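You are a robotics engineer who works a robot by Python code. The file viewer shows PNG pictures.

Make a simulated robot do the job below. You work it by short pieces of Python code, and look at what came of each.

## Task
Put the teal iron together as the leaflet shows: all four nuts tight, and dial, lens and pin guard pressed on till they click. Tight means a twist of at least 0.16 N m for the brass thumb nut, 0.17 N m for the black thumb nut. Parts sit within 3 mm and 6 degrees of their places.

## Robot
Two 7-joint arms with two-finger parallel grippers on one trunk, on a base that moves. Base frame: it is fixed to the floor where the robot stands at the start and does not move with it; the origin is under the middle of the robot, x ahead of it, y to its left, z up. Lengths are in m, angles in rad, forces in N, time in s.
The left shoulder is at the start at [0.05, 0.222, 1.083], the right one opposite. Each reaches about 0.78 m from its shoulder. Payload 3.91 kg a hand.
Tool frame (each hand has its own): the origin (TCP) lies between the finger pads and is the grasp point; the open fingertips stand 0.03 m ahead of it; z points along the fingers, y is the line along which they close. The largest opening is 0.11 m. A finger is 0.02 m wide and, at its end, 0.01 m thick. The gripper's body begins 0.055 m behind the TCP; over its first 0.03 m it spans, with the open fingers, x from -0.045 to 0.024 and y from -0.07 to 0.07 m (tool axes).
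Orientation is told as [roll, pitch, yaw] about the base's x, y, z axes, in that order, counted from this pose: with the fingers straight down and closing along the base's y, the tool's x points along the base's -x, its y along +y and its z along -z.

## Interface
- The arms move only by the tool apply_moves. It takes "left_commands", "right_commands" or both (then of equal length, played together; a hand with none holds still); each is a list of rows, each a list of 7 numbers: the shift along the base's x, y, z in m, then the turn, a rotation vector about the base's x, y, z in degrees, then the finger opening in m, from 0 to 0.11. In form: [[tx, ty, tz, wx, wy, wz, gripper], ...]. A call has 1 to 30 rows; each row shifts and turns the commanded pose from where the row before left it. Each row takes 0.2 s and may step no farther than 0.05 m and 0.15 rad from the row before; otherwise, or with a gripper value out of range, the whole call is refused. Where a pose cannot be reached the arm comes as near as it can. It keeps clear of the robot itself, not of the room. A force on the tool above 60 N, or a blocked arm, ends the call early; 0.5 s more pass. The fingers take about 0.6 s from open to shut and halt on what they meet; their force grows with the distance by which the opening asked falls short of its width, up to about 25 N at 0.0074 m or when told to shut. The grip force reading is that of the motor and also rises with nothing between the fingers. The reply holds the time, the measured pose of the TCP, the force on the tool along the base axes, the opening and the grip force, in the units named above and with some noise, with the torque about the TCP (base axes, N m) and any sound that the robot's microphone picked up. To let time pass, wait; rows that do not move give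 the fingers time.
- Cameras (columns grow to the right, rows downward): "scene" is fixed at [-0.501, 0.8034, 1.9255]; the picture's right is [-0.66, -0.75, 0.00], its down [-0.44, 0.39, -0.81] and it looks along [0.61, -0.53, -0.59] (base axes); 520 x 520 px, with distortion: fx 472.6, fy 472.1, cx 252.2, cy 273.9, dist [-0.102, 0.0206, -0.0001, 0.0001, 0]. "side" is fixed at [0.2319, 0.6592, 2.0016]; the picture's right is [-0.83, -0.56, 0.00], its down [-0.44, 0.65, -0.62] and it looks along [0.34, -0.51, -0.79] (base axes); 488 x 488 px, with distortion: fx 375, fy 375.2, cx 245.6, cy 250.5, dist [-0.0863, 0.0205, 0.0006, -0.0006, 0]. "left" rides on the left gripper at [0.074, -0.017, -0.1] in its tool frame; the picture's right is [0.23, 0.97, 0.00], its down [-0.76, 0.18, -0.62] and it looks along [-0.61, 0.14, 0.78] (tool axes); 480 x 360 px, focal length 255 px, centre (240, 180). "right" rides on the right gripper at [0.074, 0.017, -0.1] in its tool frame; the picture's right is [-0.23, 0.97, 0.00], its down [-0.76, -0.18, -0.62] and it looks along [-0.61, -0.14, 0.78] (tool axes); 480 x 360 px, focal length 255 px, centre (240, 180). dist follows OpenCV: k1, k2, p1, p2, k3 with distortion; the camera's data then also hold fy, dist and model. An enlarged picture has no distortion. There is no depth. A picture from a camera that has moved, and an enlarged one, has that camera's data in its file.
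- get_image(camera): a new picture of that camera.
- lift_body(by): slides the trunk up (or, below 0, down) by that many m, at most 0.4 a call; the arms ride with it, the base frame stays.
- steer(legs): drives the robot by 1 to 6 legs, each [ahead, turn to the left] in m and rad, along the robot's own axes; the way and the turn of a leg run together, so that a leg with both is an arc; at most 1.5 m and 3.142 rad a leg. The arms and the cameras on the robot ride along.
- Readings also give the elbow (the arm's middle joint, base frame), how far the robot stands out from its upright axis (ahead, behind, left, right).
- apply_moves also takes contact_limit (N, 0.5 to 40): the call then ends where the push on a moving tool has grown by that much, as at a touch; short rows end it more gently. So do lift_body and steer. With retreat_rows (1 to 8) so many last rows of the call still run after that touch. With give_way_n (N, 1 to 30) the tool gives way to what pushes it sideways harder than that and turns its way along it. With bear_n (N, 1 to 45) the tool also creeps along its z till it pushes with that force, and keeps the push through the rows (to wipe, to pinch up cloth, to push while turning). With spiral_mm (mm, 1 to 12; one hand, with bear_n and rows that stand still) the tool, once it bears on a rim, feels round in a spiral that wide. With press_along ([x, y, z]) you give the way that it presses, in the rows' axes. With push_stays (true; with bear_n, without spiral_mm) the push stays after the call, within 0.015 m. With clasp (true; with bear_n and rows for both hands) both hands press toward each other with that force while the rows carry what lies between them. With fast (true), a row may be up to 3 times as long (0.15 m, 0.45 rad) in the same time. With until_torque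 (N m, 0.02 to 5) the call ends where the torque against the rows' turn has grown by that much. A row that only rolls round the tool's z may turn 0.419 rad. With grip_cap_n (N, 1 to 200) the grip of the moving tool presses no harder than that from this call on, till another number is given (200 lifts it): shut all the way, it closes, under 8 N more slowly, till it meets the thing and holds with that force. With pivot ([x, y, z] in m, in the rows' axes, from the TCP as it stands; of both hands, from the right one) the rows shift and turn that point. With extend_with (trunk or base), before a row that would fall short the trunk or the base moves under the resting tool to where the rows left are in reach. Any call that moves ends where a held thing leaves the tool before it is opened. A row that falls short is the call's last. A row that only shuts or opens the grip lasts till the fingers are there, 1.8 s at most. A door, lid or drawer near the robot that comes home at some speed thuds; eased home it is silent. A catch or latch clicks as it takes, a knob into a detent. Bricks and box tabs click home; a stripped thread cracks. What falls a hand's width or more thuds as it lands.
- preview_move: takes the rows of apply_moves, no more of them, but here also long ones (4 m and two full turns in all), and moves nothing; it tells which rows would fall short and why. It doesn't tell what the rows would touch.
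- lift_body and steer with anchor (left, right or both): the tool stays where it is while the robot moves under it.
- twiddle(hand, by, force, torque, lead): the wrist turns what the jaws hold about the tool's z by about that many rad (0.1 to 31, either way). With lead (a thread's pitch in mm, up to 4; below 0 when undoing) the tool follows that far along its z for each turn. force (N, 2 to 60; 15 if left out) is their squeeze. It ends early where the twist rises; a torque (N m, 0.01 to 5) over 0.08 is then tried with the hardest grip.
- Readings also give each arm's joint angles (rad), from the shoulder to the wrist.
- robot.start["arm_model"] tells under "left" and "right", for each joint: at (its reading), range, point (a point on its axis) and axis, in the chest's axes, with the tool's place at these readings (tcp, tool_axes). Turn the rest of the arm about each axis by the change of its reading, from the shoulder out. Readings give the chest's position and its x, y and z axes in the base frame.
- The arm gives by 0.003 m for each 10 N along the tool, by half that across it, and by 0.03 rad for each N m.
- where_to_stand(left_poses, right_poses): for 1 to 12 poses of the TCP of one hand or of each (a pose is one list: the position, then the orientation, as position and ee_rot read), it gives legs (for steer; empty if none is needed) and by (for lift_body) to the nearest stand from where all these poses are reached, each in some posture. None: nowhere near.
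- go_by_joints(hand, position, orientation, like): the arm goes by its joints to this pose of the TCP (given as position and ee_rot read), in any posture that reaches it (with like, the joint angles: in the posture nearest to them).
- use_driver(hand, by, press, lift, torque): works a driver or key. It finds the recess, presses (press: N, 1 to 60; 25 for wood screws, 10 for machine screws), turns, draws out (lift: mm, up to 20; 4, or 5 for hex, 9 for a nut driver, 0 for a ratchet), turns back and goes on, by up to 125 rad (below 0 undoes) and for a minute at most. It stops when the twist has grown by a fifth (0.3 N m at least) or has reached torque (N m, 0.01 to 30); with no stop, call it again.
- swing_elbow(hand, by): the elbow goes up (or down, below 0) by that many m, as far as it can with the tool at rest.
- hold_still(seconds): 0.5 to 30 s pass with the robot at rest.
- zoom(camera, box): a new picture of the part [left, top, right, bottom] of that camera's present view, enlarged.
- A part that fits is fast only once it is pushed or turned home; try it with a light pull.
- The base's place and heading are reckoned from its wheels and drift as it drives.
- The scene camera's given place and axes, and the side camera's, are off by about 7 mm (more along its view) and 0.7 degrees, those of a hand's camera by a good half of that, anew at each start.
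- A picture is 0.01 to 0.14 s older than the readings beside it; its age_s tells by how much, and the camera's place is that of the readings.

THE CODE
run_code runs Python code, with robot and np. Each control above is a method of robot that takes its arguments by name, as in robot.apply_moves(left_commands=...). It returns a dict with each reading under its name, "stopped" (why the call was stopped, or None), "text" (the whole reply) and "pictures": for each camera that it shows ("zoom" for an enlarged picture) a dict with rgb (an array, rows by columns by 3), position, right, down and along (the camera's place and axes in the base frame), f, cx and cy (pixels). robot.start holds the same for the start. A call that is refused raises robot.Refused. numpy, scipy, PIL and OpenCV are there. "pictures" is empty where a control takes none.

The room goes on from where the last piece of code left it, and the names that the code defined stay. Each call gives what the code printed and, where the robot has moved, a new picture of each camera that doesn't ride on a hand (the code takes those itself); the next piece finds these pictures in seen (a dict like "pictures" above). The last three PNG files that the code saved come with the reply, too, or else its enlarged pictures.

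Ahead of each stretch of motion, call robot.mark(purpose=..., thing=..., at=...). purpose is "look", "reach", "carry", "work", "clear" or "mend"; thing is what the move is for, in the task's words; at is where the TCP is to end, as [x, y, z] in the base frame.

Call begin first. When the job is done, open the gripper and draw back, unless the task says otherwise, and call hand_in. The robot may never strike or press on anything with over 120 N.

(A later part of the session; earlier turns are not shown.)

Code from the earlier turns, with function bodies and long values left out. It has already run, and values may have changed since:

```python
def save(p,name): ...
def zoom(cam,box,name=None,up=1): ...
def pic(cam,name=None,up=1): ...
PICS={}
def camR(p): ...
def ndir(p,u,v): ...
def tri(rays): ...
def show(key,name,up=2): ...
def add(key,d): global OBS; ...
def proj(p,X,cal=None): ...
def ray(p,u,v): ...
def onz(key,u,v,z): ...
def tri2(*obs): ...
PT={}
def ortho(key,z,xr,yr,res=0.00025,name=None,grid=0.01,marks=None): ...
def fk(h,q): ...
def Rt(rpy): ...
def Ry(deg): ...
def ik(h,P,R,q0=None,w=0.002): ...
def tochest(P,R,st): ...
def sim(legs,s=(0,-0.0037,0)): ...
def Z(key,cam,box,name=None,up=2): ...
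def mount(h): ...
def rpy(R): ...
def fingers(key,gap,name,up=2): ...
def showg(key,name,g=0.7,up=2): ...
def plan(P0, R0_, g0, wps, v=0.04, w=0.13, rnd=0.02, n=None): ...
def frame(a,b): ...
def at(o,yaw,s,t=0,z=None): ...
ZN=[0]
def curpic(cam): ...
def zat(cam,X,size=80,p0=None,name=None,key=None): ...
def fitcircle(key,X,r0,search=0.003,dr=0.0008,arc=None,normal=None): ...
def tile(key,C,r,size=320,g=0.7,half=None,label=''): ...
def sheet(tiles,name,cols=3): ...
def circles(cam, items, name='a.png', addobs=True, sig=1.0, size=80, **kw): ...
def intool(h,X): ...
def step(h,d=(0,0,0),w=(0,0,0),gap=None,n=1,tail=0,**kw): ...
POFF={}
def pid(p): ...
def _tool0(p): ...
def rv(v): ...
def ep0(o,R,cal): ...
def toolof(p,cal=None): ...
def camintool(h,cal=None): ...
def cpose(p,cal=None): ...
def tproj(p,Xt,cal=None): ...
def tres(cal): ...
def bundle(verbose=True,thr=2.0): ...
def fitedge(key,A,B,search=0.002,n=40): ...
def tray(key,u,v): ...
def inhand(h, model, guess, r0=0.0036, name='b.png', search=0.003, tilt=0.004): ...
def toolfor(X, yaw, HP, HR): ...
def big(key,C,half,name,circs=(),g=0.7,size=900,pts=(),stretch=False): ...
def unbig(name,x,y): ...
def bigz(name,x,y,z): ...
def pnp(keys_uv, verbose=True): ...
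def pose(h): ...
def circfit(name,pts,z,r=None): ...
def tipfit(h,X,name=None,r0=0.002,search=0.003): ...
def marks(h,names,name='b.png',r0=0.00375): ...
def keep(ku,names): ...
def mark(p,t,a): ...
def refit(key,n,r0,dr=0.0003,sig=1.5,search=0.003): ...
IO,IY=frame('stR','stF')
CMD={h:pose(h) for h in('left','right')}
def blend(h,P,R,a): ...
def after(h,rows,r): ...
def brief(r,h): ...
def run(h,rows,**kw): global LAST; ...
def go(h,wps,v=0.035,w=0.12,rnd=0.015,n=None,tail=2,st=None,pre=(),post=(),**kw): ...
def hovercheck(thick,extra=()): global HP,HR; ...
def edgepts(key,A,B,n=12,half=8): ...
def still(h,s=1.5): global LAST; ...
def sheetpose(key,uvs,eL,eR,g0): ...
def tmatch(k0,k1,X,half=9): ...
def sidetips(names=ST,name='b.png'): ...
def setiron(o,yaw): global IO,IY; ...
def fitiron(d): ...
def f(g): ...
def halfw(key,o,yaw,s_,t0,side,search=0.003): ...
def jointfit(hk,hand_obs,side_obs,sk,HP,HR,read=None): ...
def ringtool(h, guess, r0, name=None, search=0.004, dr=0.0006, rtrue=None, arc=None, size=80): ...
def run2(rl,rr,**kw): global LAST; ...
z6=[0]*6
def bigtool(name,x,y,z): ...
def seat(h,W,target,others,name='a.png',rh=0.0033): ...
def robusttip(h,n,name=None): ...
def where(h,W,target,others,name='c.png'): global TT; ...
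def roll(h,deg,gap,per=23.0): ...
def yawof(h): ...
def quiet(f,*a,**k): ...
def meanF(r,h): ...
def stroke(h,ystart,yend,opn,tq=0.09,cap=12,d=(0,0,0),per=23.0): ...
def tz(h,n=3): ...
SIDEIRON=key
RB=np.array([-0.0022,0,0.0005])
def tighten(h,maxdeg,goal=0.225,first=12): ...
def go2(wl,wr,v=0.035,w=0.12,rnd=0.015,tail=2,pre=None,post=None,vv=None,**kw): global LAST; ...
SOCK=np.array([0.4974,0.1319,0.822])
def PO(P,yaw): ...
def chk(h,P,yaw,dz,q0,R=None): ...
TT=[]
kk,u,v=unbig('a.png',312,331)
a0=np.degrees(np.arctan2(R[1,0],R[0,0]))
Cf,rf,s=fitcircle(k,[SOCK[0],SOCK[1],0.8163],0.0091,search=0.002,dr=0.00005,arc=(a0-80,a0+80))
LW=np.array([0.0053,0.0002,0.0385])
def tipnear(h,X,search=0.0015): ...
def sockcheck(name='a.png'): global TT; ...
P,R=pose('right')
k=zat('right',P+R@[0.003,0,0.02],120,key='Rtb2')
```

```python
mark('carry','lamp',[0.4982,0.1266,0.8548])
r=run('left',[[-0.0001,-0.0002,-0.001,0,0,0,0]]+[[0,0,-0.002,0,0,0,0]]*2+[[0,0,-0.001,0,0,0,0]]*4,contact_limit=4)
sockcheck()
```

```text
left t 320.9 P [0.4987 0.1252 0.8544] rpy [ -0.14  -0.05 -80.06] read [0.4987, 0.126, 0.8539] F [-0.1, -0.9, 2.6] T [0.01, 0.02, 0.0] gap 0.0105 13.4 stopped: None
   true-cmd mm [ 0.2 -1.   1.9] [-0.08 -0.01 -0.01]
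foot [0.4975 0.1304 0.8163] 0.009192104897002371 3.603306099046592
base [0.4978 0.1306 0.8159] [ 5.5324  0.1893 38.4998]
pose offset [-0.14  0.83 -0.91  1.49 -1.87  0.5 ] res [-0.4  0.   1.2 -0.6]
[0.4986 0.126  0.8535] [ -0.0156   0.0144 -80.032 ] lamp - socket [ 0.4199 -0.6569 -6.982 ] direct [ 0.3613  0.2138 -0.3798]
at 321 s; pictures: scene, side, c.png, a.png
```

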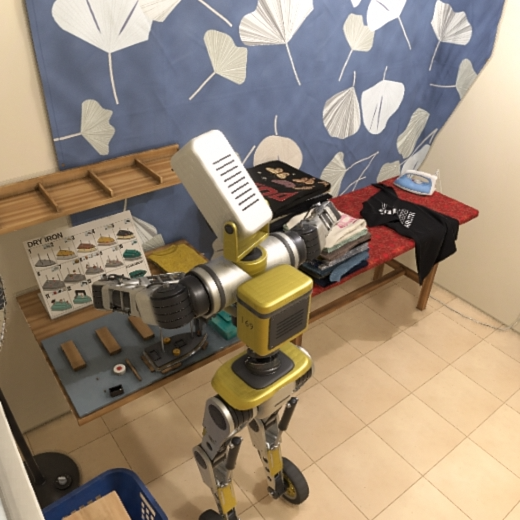

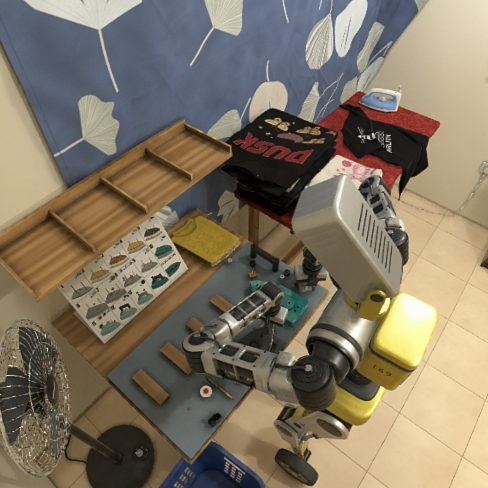

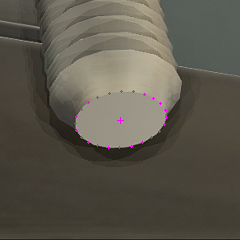

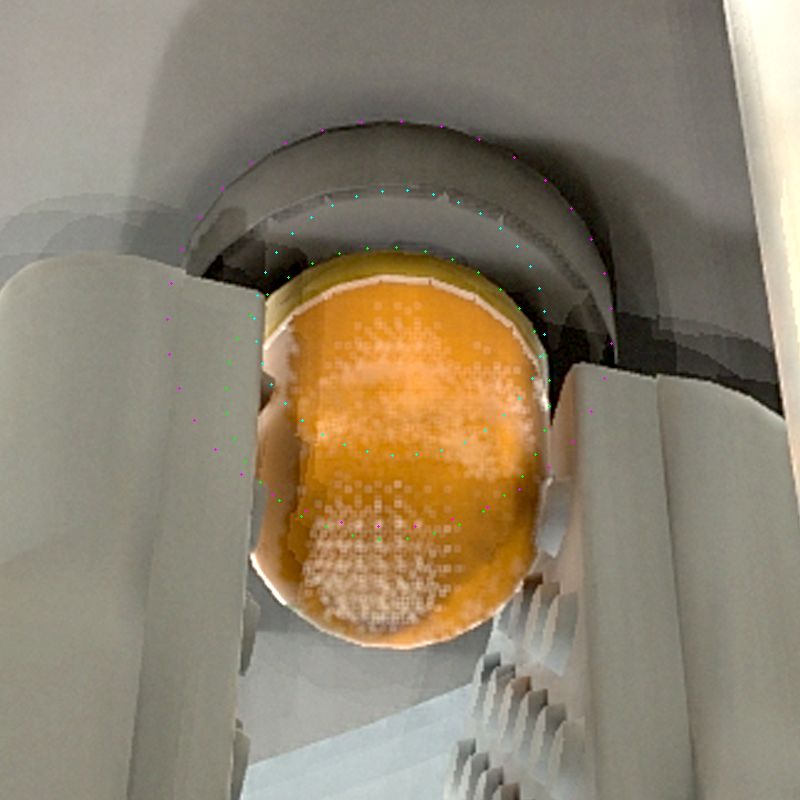

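```python
def ontool(key,u,v,z):
    p=PICS[key]; o,d=tray(key,u/p['up'],v/p['up']); return o+d*(z-o[2])/d[2]
top=np.array([ontool('Rtb2',u,v,0.023) for u,v in [(188,320),(752,200),(790,425),(262,527)]]); print(top*1000,top.mean(0)*1000)
print(ontool('Rtb2',203,240,0.035)*1000,ontool('Rtb2',735,128,0.035)*1000)
for z in (-0.003,-0.004,-0.005): print(ontool('Rtb2',351,636,z)*1000,ontool('Rtb2',660,578,z)*1000)
TW=np.array([top.mean(0)[0],top.mean(0)[1],0.035])
TFR=at(IO,IY,-0.031,0.0008,0.820); Rp=Ry(IY+180)
Tr=TFR+[0,0,0.007]-Rp@TW+RB; print(Tr)
Pl=CMD['left'][0]; Pr=CMD['right'][0]
mark('carry','terminal block (right hand); left hand lets go of the lamp and draws back',Tr)
r=go2([(Pl+[0,-0.002,0.05],None,0.026),(Pl+[0,-0.002,0.125],None,0.03),([0.50,0.33,0.98],Ry(-40),0.045),([0.478,0.455,0.94],Ry(-14),0.056),([0.478,0.472,0.885],Ry(-10),0.056)],
      [(Pr+[0.002,0,0.055],None,0),([0.505,0.0,0.95],Ry(112),0),([0.52,0.11,0.985],Ry(98),0),([Tr[0],Tr[1]+0.003,0.98],Rp,0),([Tr[0],Tr[1]+0.002,0.885],None,0),(Tr,None,0)],v=0.04,w=0.14,vv={'right':0.033},pre={'left':[z6+[0.024]],'right':[z6+[0]]*2},tail=3)
PICS['R54']=curpic('right'); showg('R54','a.png'); PICS['L54']=curpic('left'); showg('L54','b.png')
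```

```text
[[  9.3414 -19.5381  23.    ]
 [  9.2918  19.5066  23.    ]
 [ -8.7386  19.785   23.    ]
 [ -8.5222 -19.4787  23.    ]] [ 0.3431  0.0687 23.    ]
[  9.2687 -19.5611  35.    ] [ 8.9124 19.7318 35.    ]
[-0.5009 -9.7338 -3.    ] [-0.5323  9.4015 -3.    ]
[ 0.2487 -9.5052 -4.    ] [ 0.2175  9.4359 -4.    ]
[ 0.9982 -9.2765 -5.    ] [ 0.9674  9.4703 -5.    ]
[0.5117 0.3017 0.8625]
rows 26
left t 326.5 P [0.4778 0.4725 0.8864] rpy [-0.15 -0.2  -9.93] read [0.476, 0.4715, 0.8861] F [0.4, -0.7, 0.4] T [-0.01, 0.0, 0.02] gap 0.0556 0.0 stopped: None
   true-cmd mm [-0.2  0.5  1.4] [-0.18 -0.17  0.06]
right t 326.5 P [0.5115 0.2992 0.8624] rpy [-0.2   0.22 84.52] read [0.512, 0.299, 0.8628] F [0.4, -0.2, 0.1] T [0.0, 0.02, -0.01] gap 0.0391 14.5 stopped: None
   true-cmd mm [-0.2 -2.5 -0.1] [-0.24 -0.18  0.06]
at 327 s; pictures: scene, side, a.png, b.png
```

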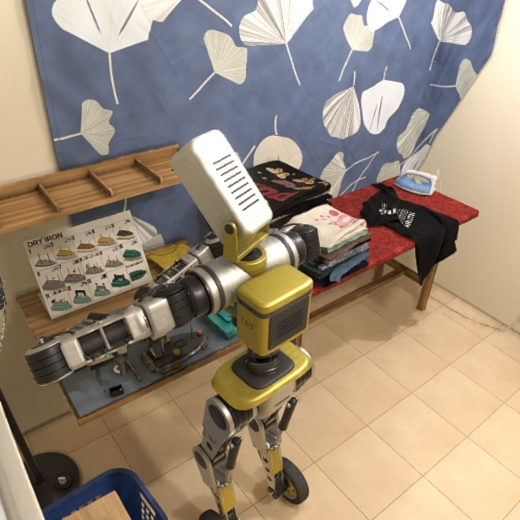

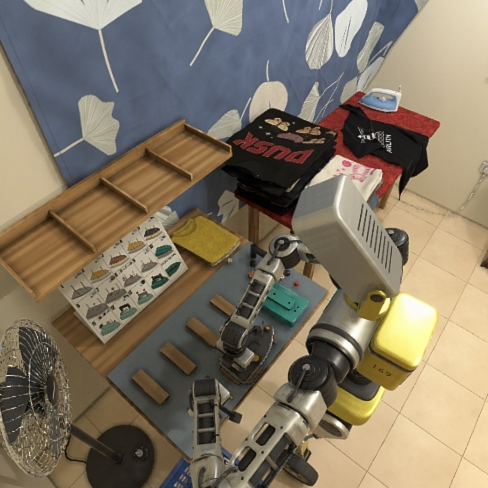

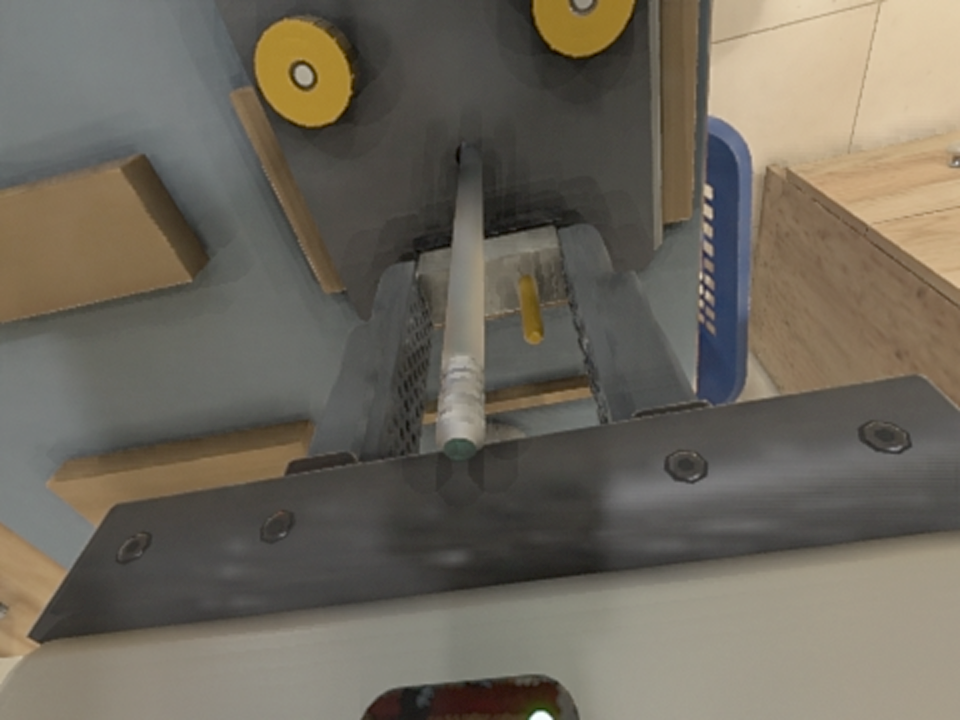

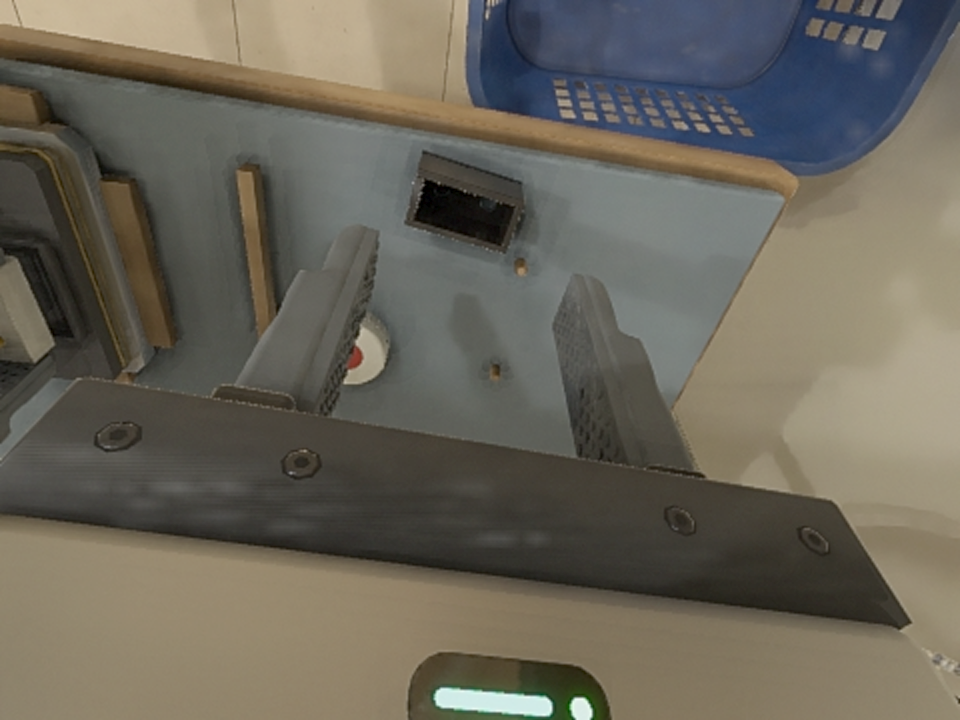

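```python
def tips(h,names,name='c.png',search=0.003):
    global TT; TT=[]; ob=[]
    for n in names:
        try:
            o=robusttip(h,n); C=onz(o[0],o[1]*2,o[2]*2,PT[n][2])
            ob.append(o)
        except Exception as e: print(n,e)
    sheet(TT,name,len(TT)); return ob
ob=tips('right',['stR','stSfar','stSnear'])
P,R=pnp(ob); print(P,rpy(R),'block - frame',(P+R@TW-TFR)*1000)
k=zat('right',TFR,120,key='Rte2')
cor=[at(TFR,IY,a,b,0.820) for a in(-0.012,0.012) for b in (-0.0231,0.0231)]
big('Rte2',TFR,0.032,'a.png',pts=cor,size=900,stretch=True)
k=zat('left',TFR,80,key='Lte2'); showg('Lte2','b.png',0.6)
```

```text
pose offset [ 1.64  0.34 -0.46  1.06  0.81 -0.05] res [-0.3 -0.1  0.1 -0.   0.1  0.4]
[0.5132 0.2995 0.8619] [-0.151   0.1645 84.5159] block - frame [-0.6657 -2.2368  6.9146]
at 327 s; pictures: c.png, a.png, b.png
```

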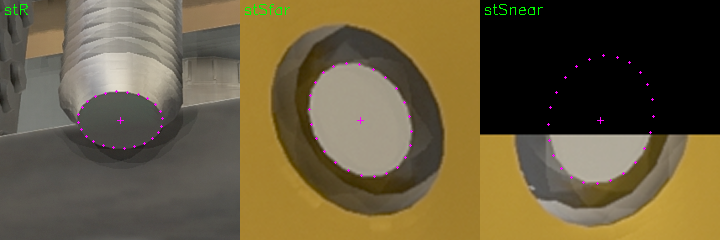

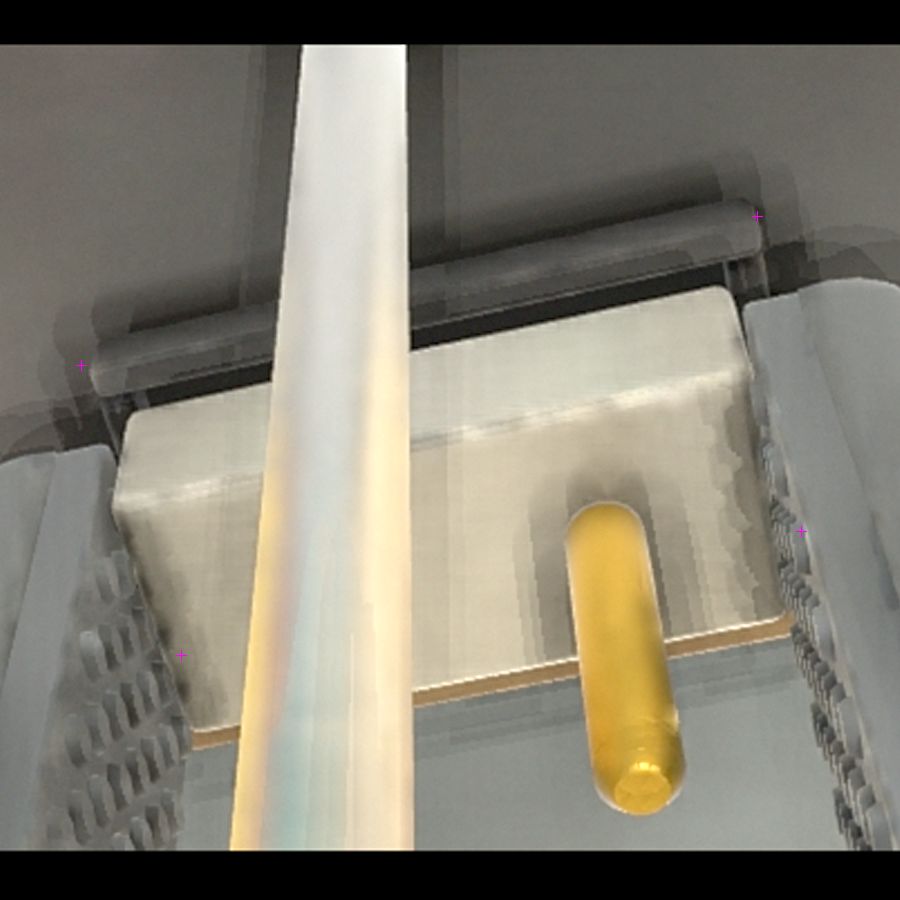

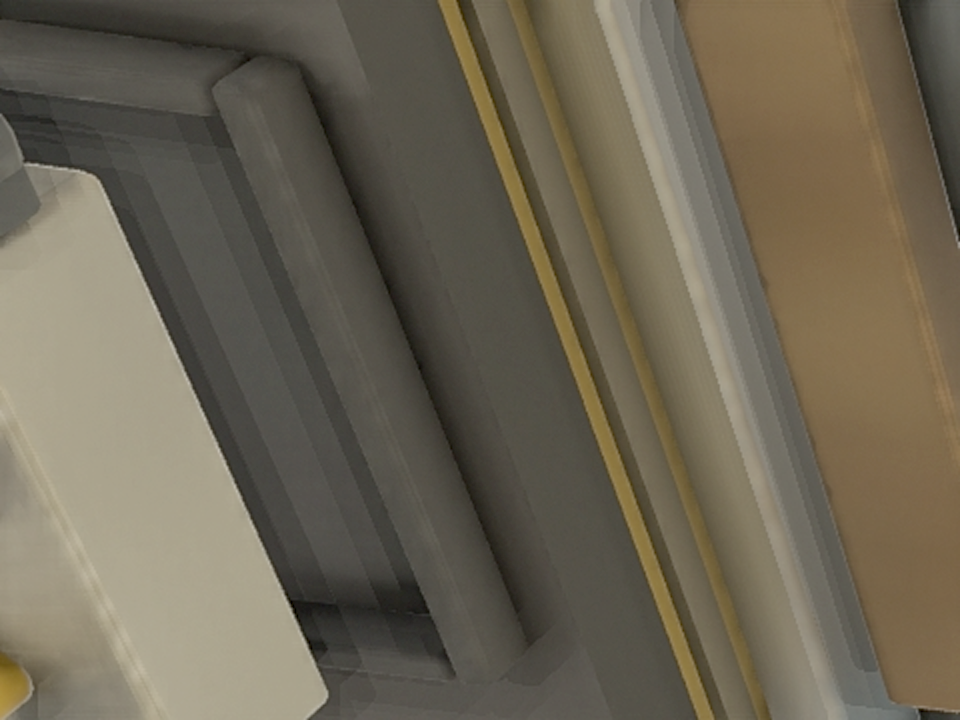

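```python
def st_(X): 
    d=(np.array(X)-IO)[:2]; c,s=np.cos(np.radians(IY)),np.sin(np.radians(IY)); return np.round([(d[0]*c+d[1]*s)*1000,(-d[0]*s+d[1]*c)*1000],2)
for z in (0.8193,0.820,0.8205):
    print(z,[st_(bigz('a.png',x,y,z)) for x,y in [(150,389),(700,267),(92,375),(762,228)]])
print('foot',[st_(bigz('a.png',x,y,0.8163)) for x,y in [(130,334),(720,201)]])
print('block bottom edge',[st_(bigz('a.png',x,y,0.8269)) for x,y in [(128,412),(728,284)]], st_(P+R@TW))
```

```text
0.8193 [array([-22.08,  19.99]), array([-21.95, -18.2 ]), array([-20.17,  23.55]), array([-20.2 , -22.57])]
0.82 [array([-21.76,  19.83]), array([-21.63, -18.17]), array([-19.86,  23.38]), array([-19.89, -22.52])]
0.8205 [array([-21.53,  19.72]), array([-21.4 , -18.15]), array([-19.64,  23.25]), array([-19.67, -22.48])]
foot [array([-19.16,  20.8 ]), array([-19.03, -20.29])]
block bottom edge [array([-19.86,  20.16]), array([-20.01, -19.47])] [-28.71   0.35]
at 327 s; pictures: none, as the robot has not moved
```

```python
TFR=at(IO,IY,-0.0311,0.0004,0.820)
r=run('right',[[0.0001,0.0008,-0.001,0,0,0,0],[0,0.0007,-0.002,0,0,0,0],[0,0,-0.002,0,0,0,0]]+[z6+[0]]*3)
ob=tips('right',['stR','stSfar'])
P,R=pnp(ob); print(P,rpy(R),'block - frame',(P+R@TW-TFR)*1000)
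k=zat('right',TFR,120,key='Rte2')
big('Rte2',TFR,0.032,'a.png',size=900,stretch=True)
```

```text
right t 327.8 P [0.5122 0.2994 0.8591] rpy [-0.18  0.19 83.98] read [0.5131, 0.3011, 0.8593] F [0.1, 0.5, -0.6] T [-0.01, -0.05, 0.0] gap 0.0391 14.3 stopped: None
   true-cmd mm [ 0.5 -3.1  1.6] [-0.15 -0.11 -0.49]
pose offset [ 1.53  0.53 -0.79  1.38  0.71  0.84] res [-0.3 -0.2  0.2  0.5]
[0.5138 0.3    0.8583] [-0.1305  0.1167 84.0322] block - frame [ 0.3238 -1.9333  3.3177]
at 328 s; pictures: scene, side, c.png, a.png
```

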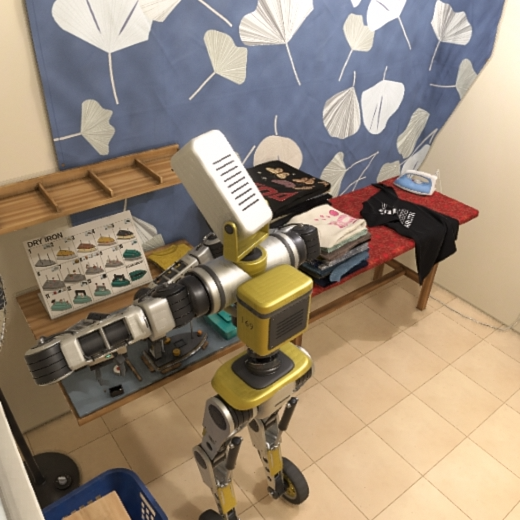

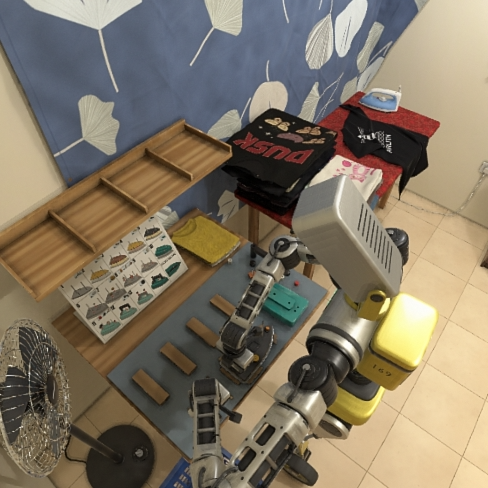

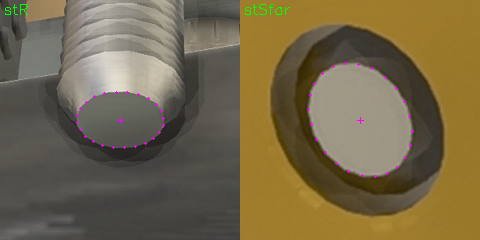

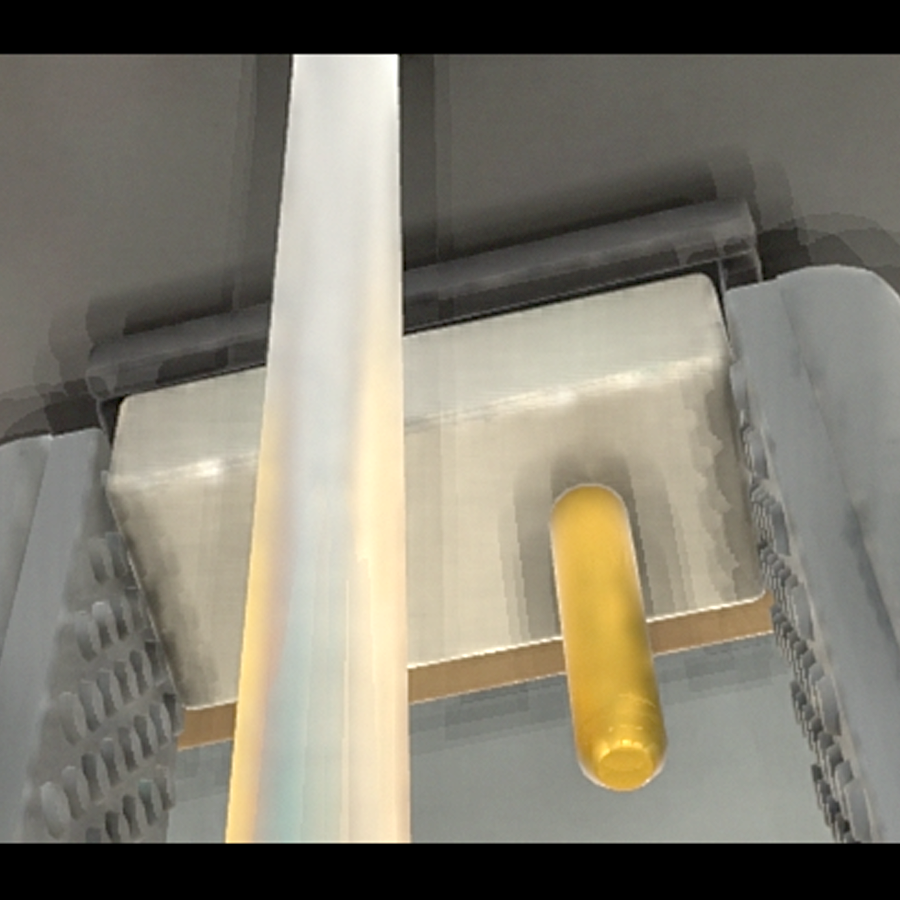

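```python
r=run('right',[[-0.0002,0.001,-0.0005,0,0,0.2,0],[-0.0001,0.0008,-0.0012,0,0,0.2,0]]+[z6+[0]]*3)
ob=tips('right',['stR','stSfar'])
P,R=pnp(ob); print(P,rpy(R),'block - frame',(P+R@TW-TFR)*1000)
k=zat('right',TFR,120,key='Rte2')
big('Rte2',TFR,0.032,'a.png',size=900,stretch=True)
```

```text
right t 328.9 P [0.5133 0.3036 0.8561] rpy [-0.16  0.16 84.54] read [0.5142, 0.3025, 0.8564] F [0.2, 0.1, -0.1] T [-0.02, 0.01, 0.03] gap 0.0391 14.9 stopped: None
   true-cmd mm [ 1.7  0.1 -0. ] [-0.07 -0.07 -0.21]
pose offset [ 0.91 -1.21 -0.12  0.1   0.52  0.08] res [-0.1 -0.  -0.1 -0.2]
[0.5142 0.3024 0.856 ] [-0.1284  0.1548 84.5438] block - frame [0.785  0.5028 1.0297]
at 329 s; pictures: scene, side, c.png, a.png
```

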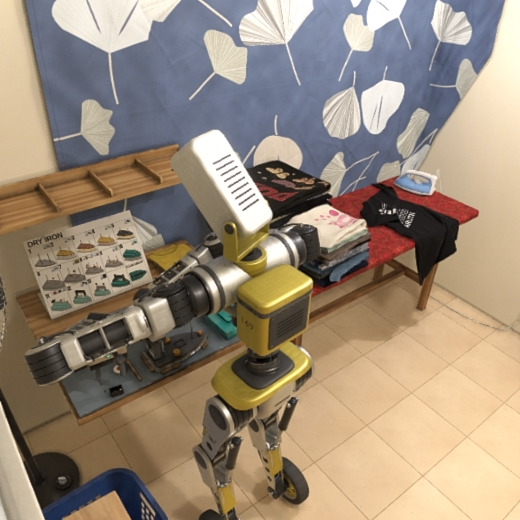

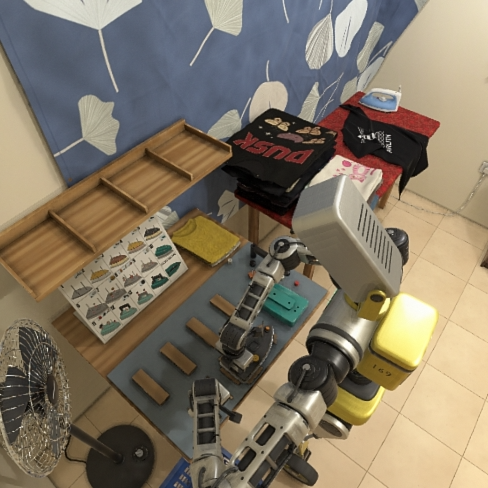

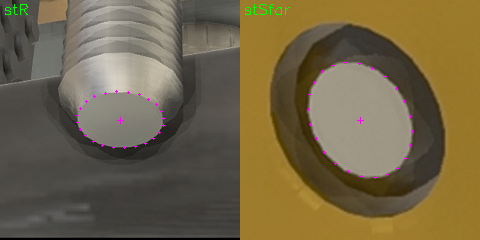

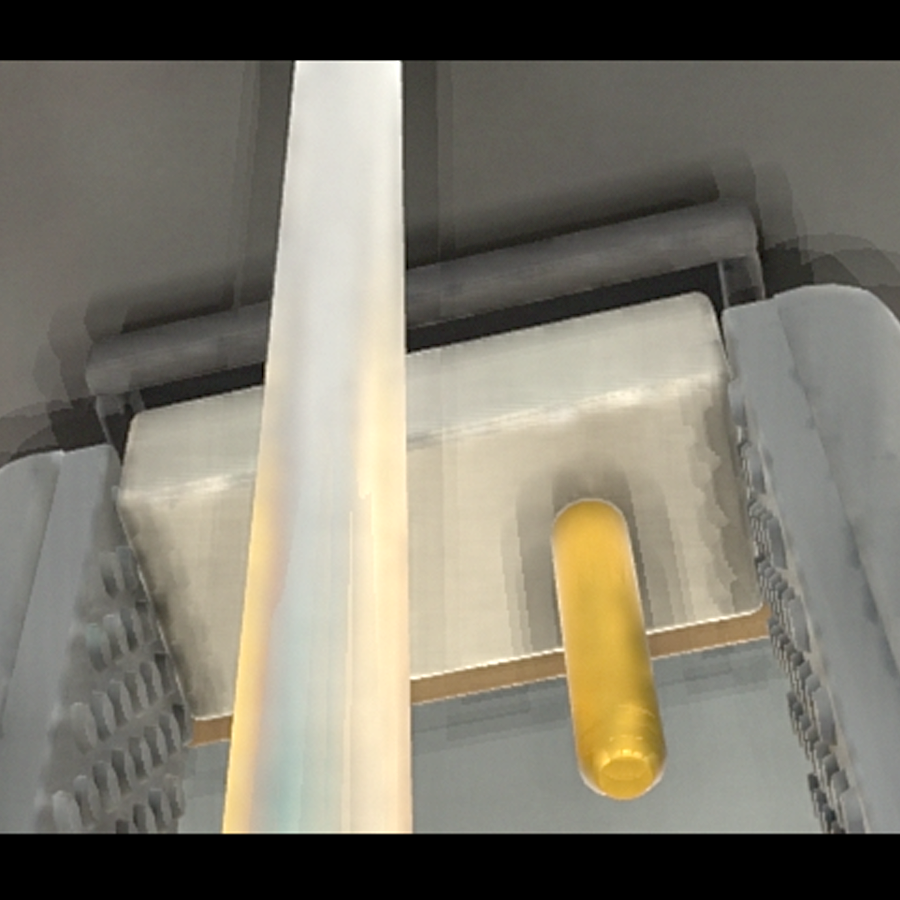

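```python
r=run('right',[[-0.0007,-0.0005,-0.0003,0,0,0,0],z6+[0]]+[[0,0,-0.0015,0,0,0,0]]*2+[[0,0,-0.001,0,0,0,0]]*4,contact_limit=4)
ob=tips('right',['stR','stSfar'])
P,R=pnp(ob); print(P,rpy(R),'block - frame',(P+R@TW-TFR)*1000)
k=zat('right',TFR,120,key='Rte2')
big('Rte2',TFR,0.032,'a.png',size=900,stretch=True)
k=zat('left',TFR,100,key='Lte2'); showg('Lte2','b.png',0.6)
```

```text
right t 330.9 P [0.5115 0.303  0.8518] rpy [-0.2   0.15 84.57] read [0.5124, 0.3023, 0.8506] F [-0.5, -0.1, -0.2] T [-0.01, 0.04, -0.03] gap 0.0391 14.2 stopped: stopped in row 7 (right hand): the force on the tool changed by as much as was asked; the commanded pose now lies on the row's line, as far along as the tool got
pose offset [ 1.44 -0.95 -0.6   0.86  1.11  0.35] res [-0.3 -0.1  0.1 -0. ]
[0.513  0.3021 0.8512] [-0.1308  0.1066 84.589 ] block - frame [-0.4433  0.2205 -3.8303]
at 331 s; pictures: scene, side, c.png, a.png, b.png
```

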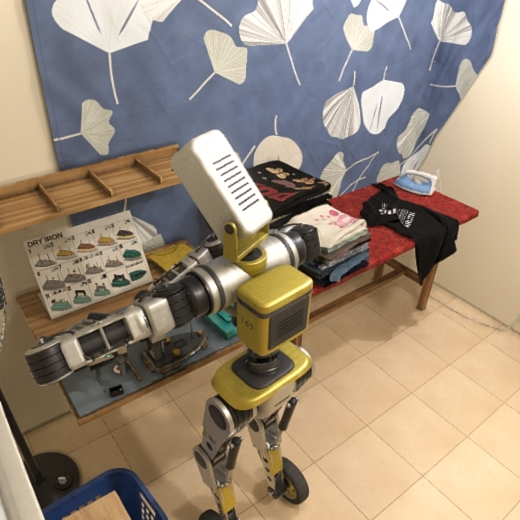

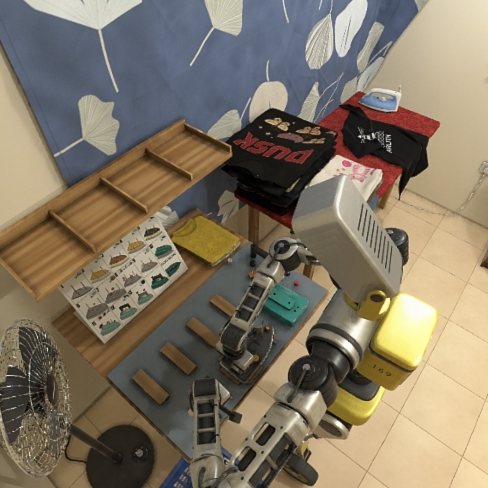

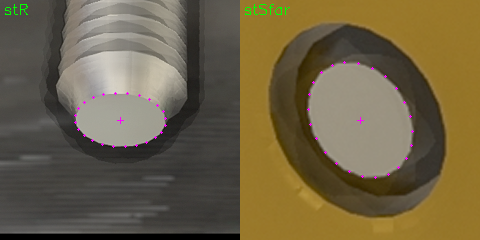

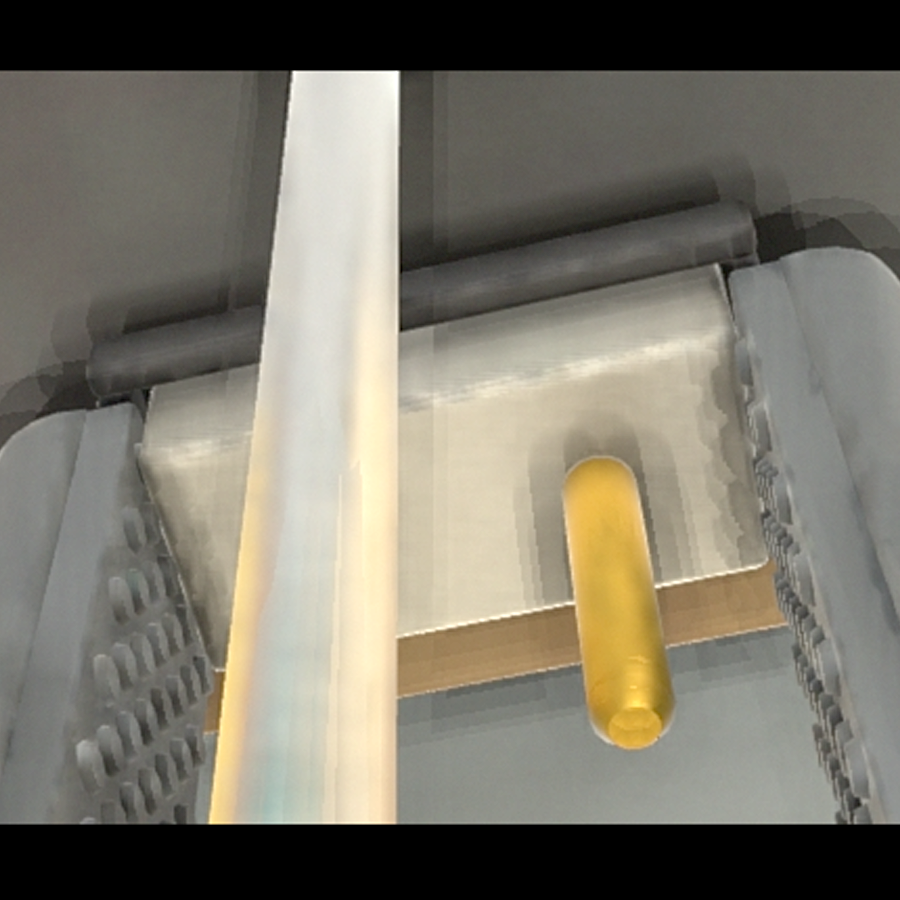

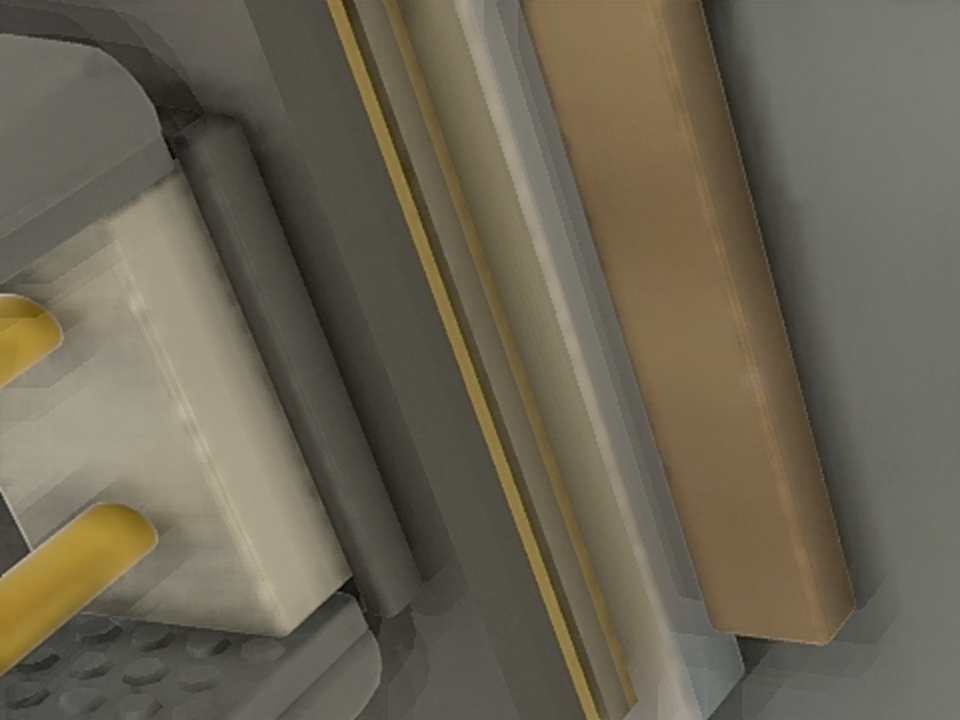

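```python
Pr=CMD['right'][0]; TH=np.array([0.672,-0.0465,0.792]); Hh=np.array([TH[0],TH[1],0.868])
mark('reach','thermostat',[TH[0],TH[1],0.828])
r=go('right',[(Pr+[0,0.003,0.05],None,0.05),(Pr+[0.002,0.003,0.125],None,0.05),([0.60,0.14,0.975],Ry(70),0.042),(Hh+[-0.003,0.015,0.045],Ry(55),0.036),(Hh,Ry(53.6),0.036)],v=0.042,w=0.14,pre=[z6+[0.05]])
PICS['R55']=curpic('right'); showg('R55','a.png')
k=zat('right',TH+[0,0,0.02],90,key='Rth2'); showg('Rth2','b.png',0.9)
k=zat('side',[0.505,0.22,0.83],81,key='sI'); showg('sI','c.png',0.7)
```

```text
right t 335.4 P [ 0.6726 -0.0471  0.8691] rpy [ 0.26  0.03 53.49] read [0.6731, -0.0476, 0.8689] F [-0.4, 0.2, 0.0] T [-0.01, 0.02, -0.03] gap 0.0363 0.0 stopped: None
   true-cmd mm [ 0.6 -0.6  1.1] [ 0.13  0.22 -0.11]
at 335 s; pictures: scene, side, a.png, b.png, c.png
```

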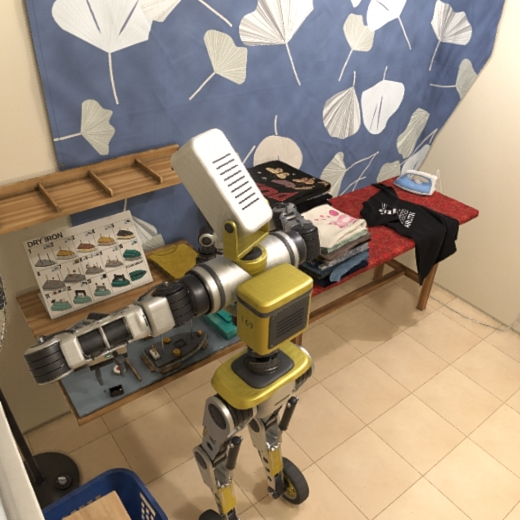

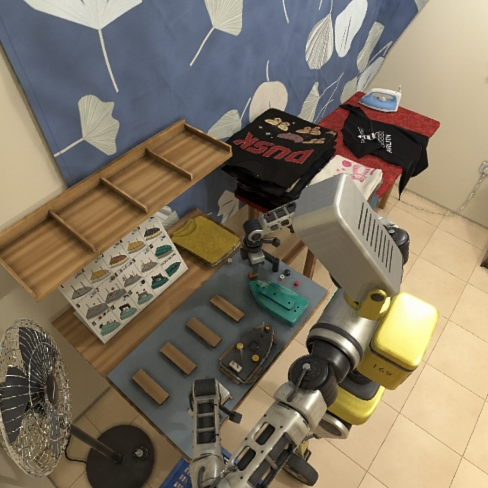

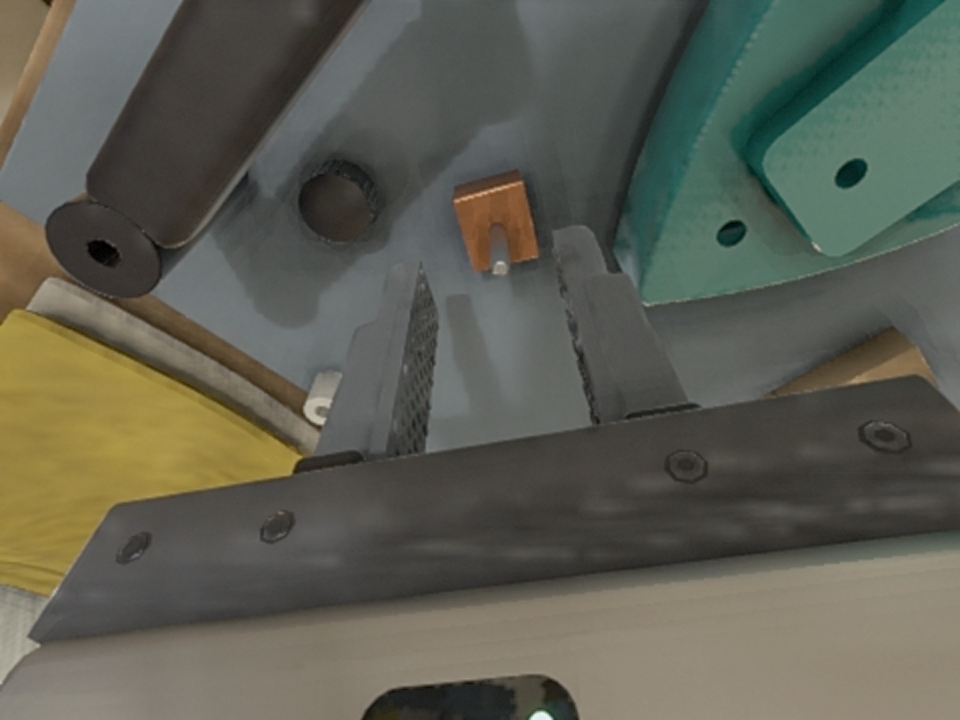

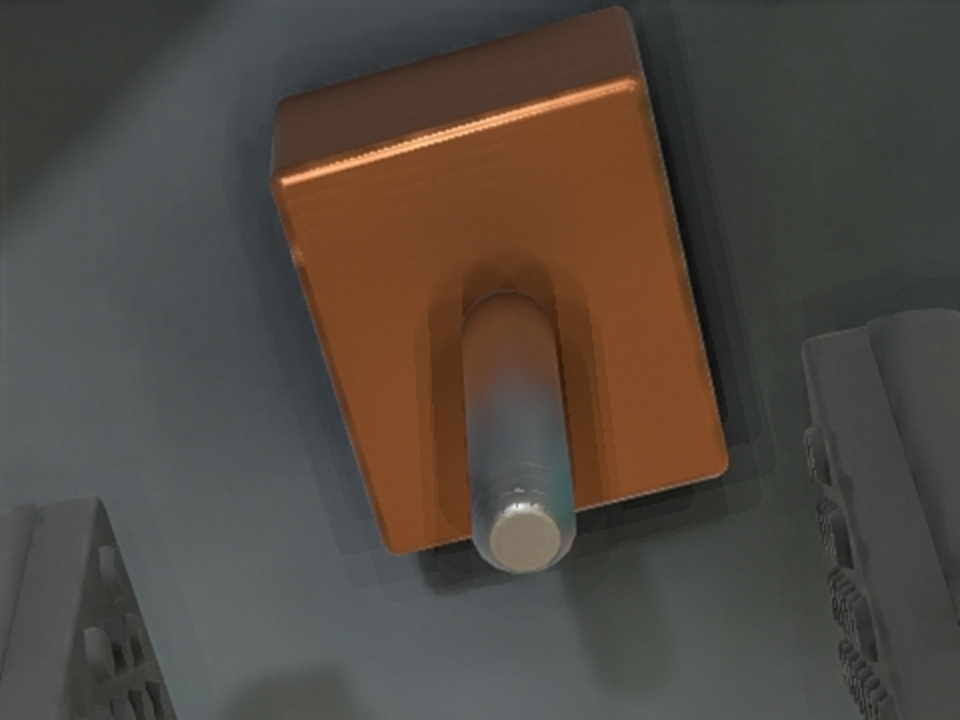

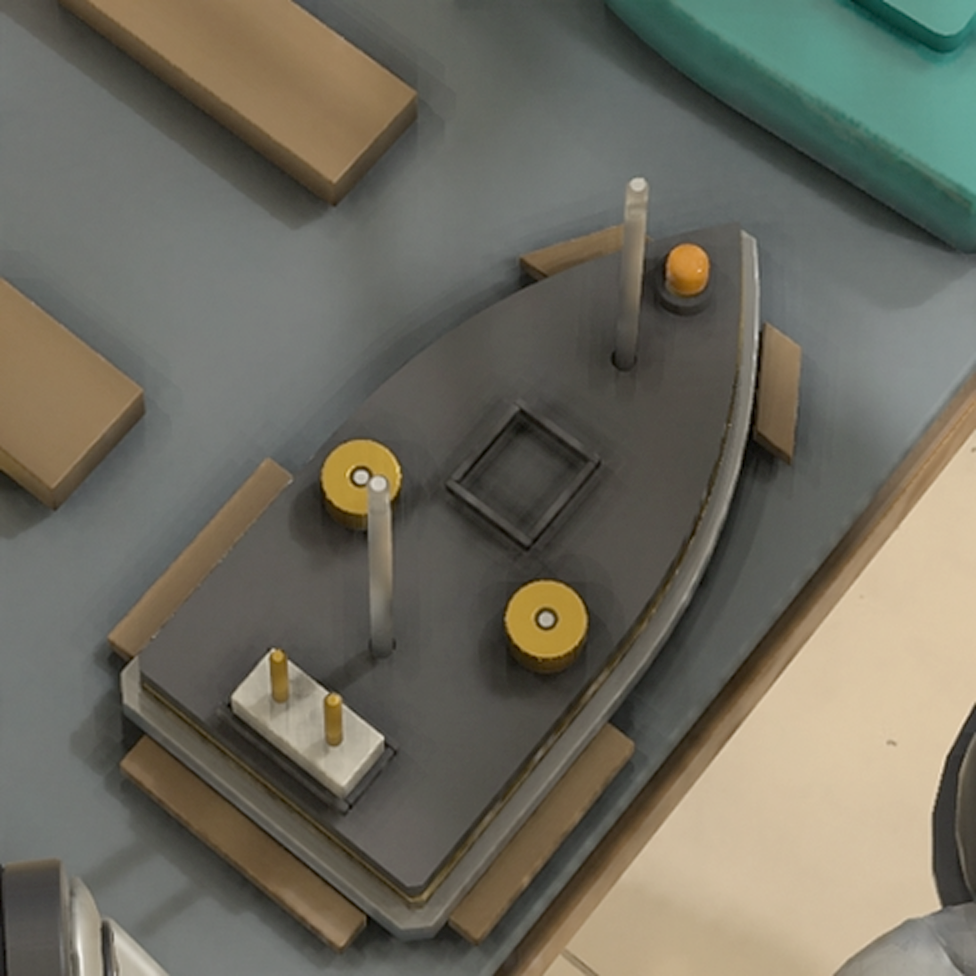

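```python
for z in (0.804,0.806):
    cs=np.array([onz('Rth2',u,v,z) for u,v in [(271,180),(642,75),(731,472),(391,557)]]); print(z,cs.mean(0),cs[0],cs[1],[(round(np.linalg.norm(cs[(i+1)%4]-cs[i])*1000,1),round(np.degrees(np.arctan2(*(cs[(i+1)%4]-cs[i])[1::-1])),1)) for i in range(4)])
print(onz('Rth2',279,99,0.792),onz('Rth2',628,4,0.792),onz('Rth2',525,541,0.832))
print(SIDEIRON); key,d=sidetips(); 
```

```text
0.804 [ 0.6719 -0.0441  0.804 ] [ 0.674  -0.0622  0.804 ] [ 0.6542 -0.0489  0.804 ] [(np.float64(23.9), np.float64(146.1)), (np.float64(27.9), np.float64(55.7)), (np.float64(23.9), np.float64(-34.3)), (np.float64(27.7), np.float64(-124.3))]
0.806 [ 0.6713 -0.0448  0.806 ] [ 0.6733 -0.0627  0.806 ] [ 0.6537 -0.0495  0.806 ] [(np.float64(23.6), np.float64(146.1)), (np.float64(27.5), np.float64(55.7)), (np.float64(23.6), np.float64(-34.3)), (np.float64(27.4), np.float64(-124.3))]
[ 0.6733 -0.0626  0.792 ] [ 0.6539 -0.0492  0.792 ] [ 0.672  -0.0441  0.832 ]
z165
stF [-0.13 -0.44  0.  ] 10.1
stR [-0.11 -0.31  0.  ] 10.1
stSfar [ 0.14 -0.52  0.  ] 11.4
stSnear [ 0.05 -0.41  0.  ] 11.8
at 335 s; pictures: b.png
```

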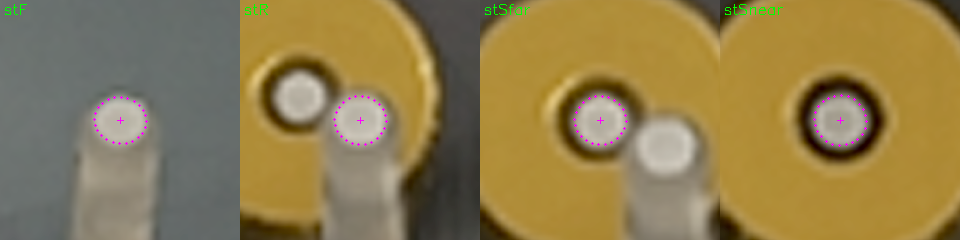

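```python
Pr,Rr=toolof(PICS['Rth2']); CMD['right']=(Pr,CMD['right'][1])
G=np.array([0.6713,-0.0448,0.8287])
r=go('right',[(G+[0,0,0.02],Ry(55.9),0.036),(G,Ry(55.9),0.036)],v=0.012,post=[z6+[0.028],z6+[0.0],z6+[0.0]],tail=1,grip_cap_n=15)
P,R=pose('right'); k=zat('right',P+R@[0.0,0,0.018],110,key='Rth3'); showg('Rth3','a.png',0.9)
```

```text
right t 338.0 P [ 0.6711 -0.0448  0.8274] rpy [-0.01  0.11 56.03] read [0.6719, -0.0448, 0.8267] F [-0.4, -0.3, 0.9] T [0.0, -0.02, -0.01] gap 0.0231 14.8 stopped: None
   true-cmd mm [-0.2 -0.  -1.3] [-0.09  0.05  0.13]
at 338 s; pictures: scene, side, a.png
```

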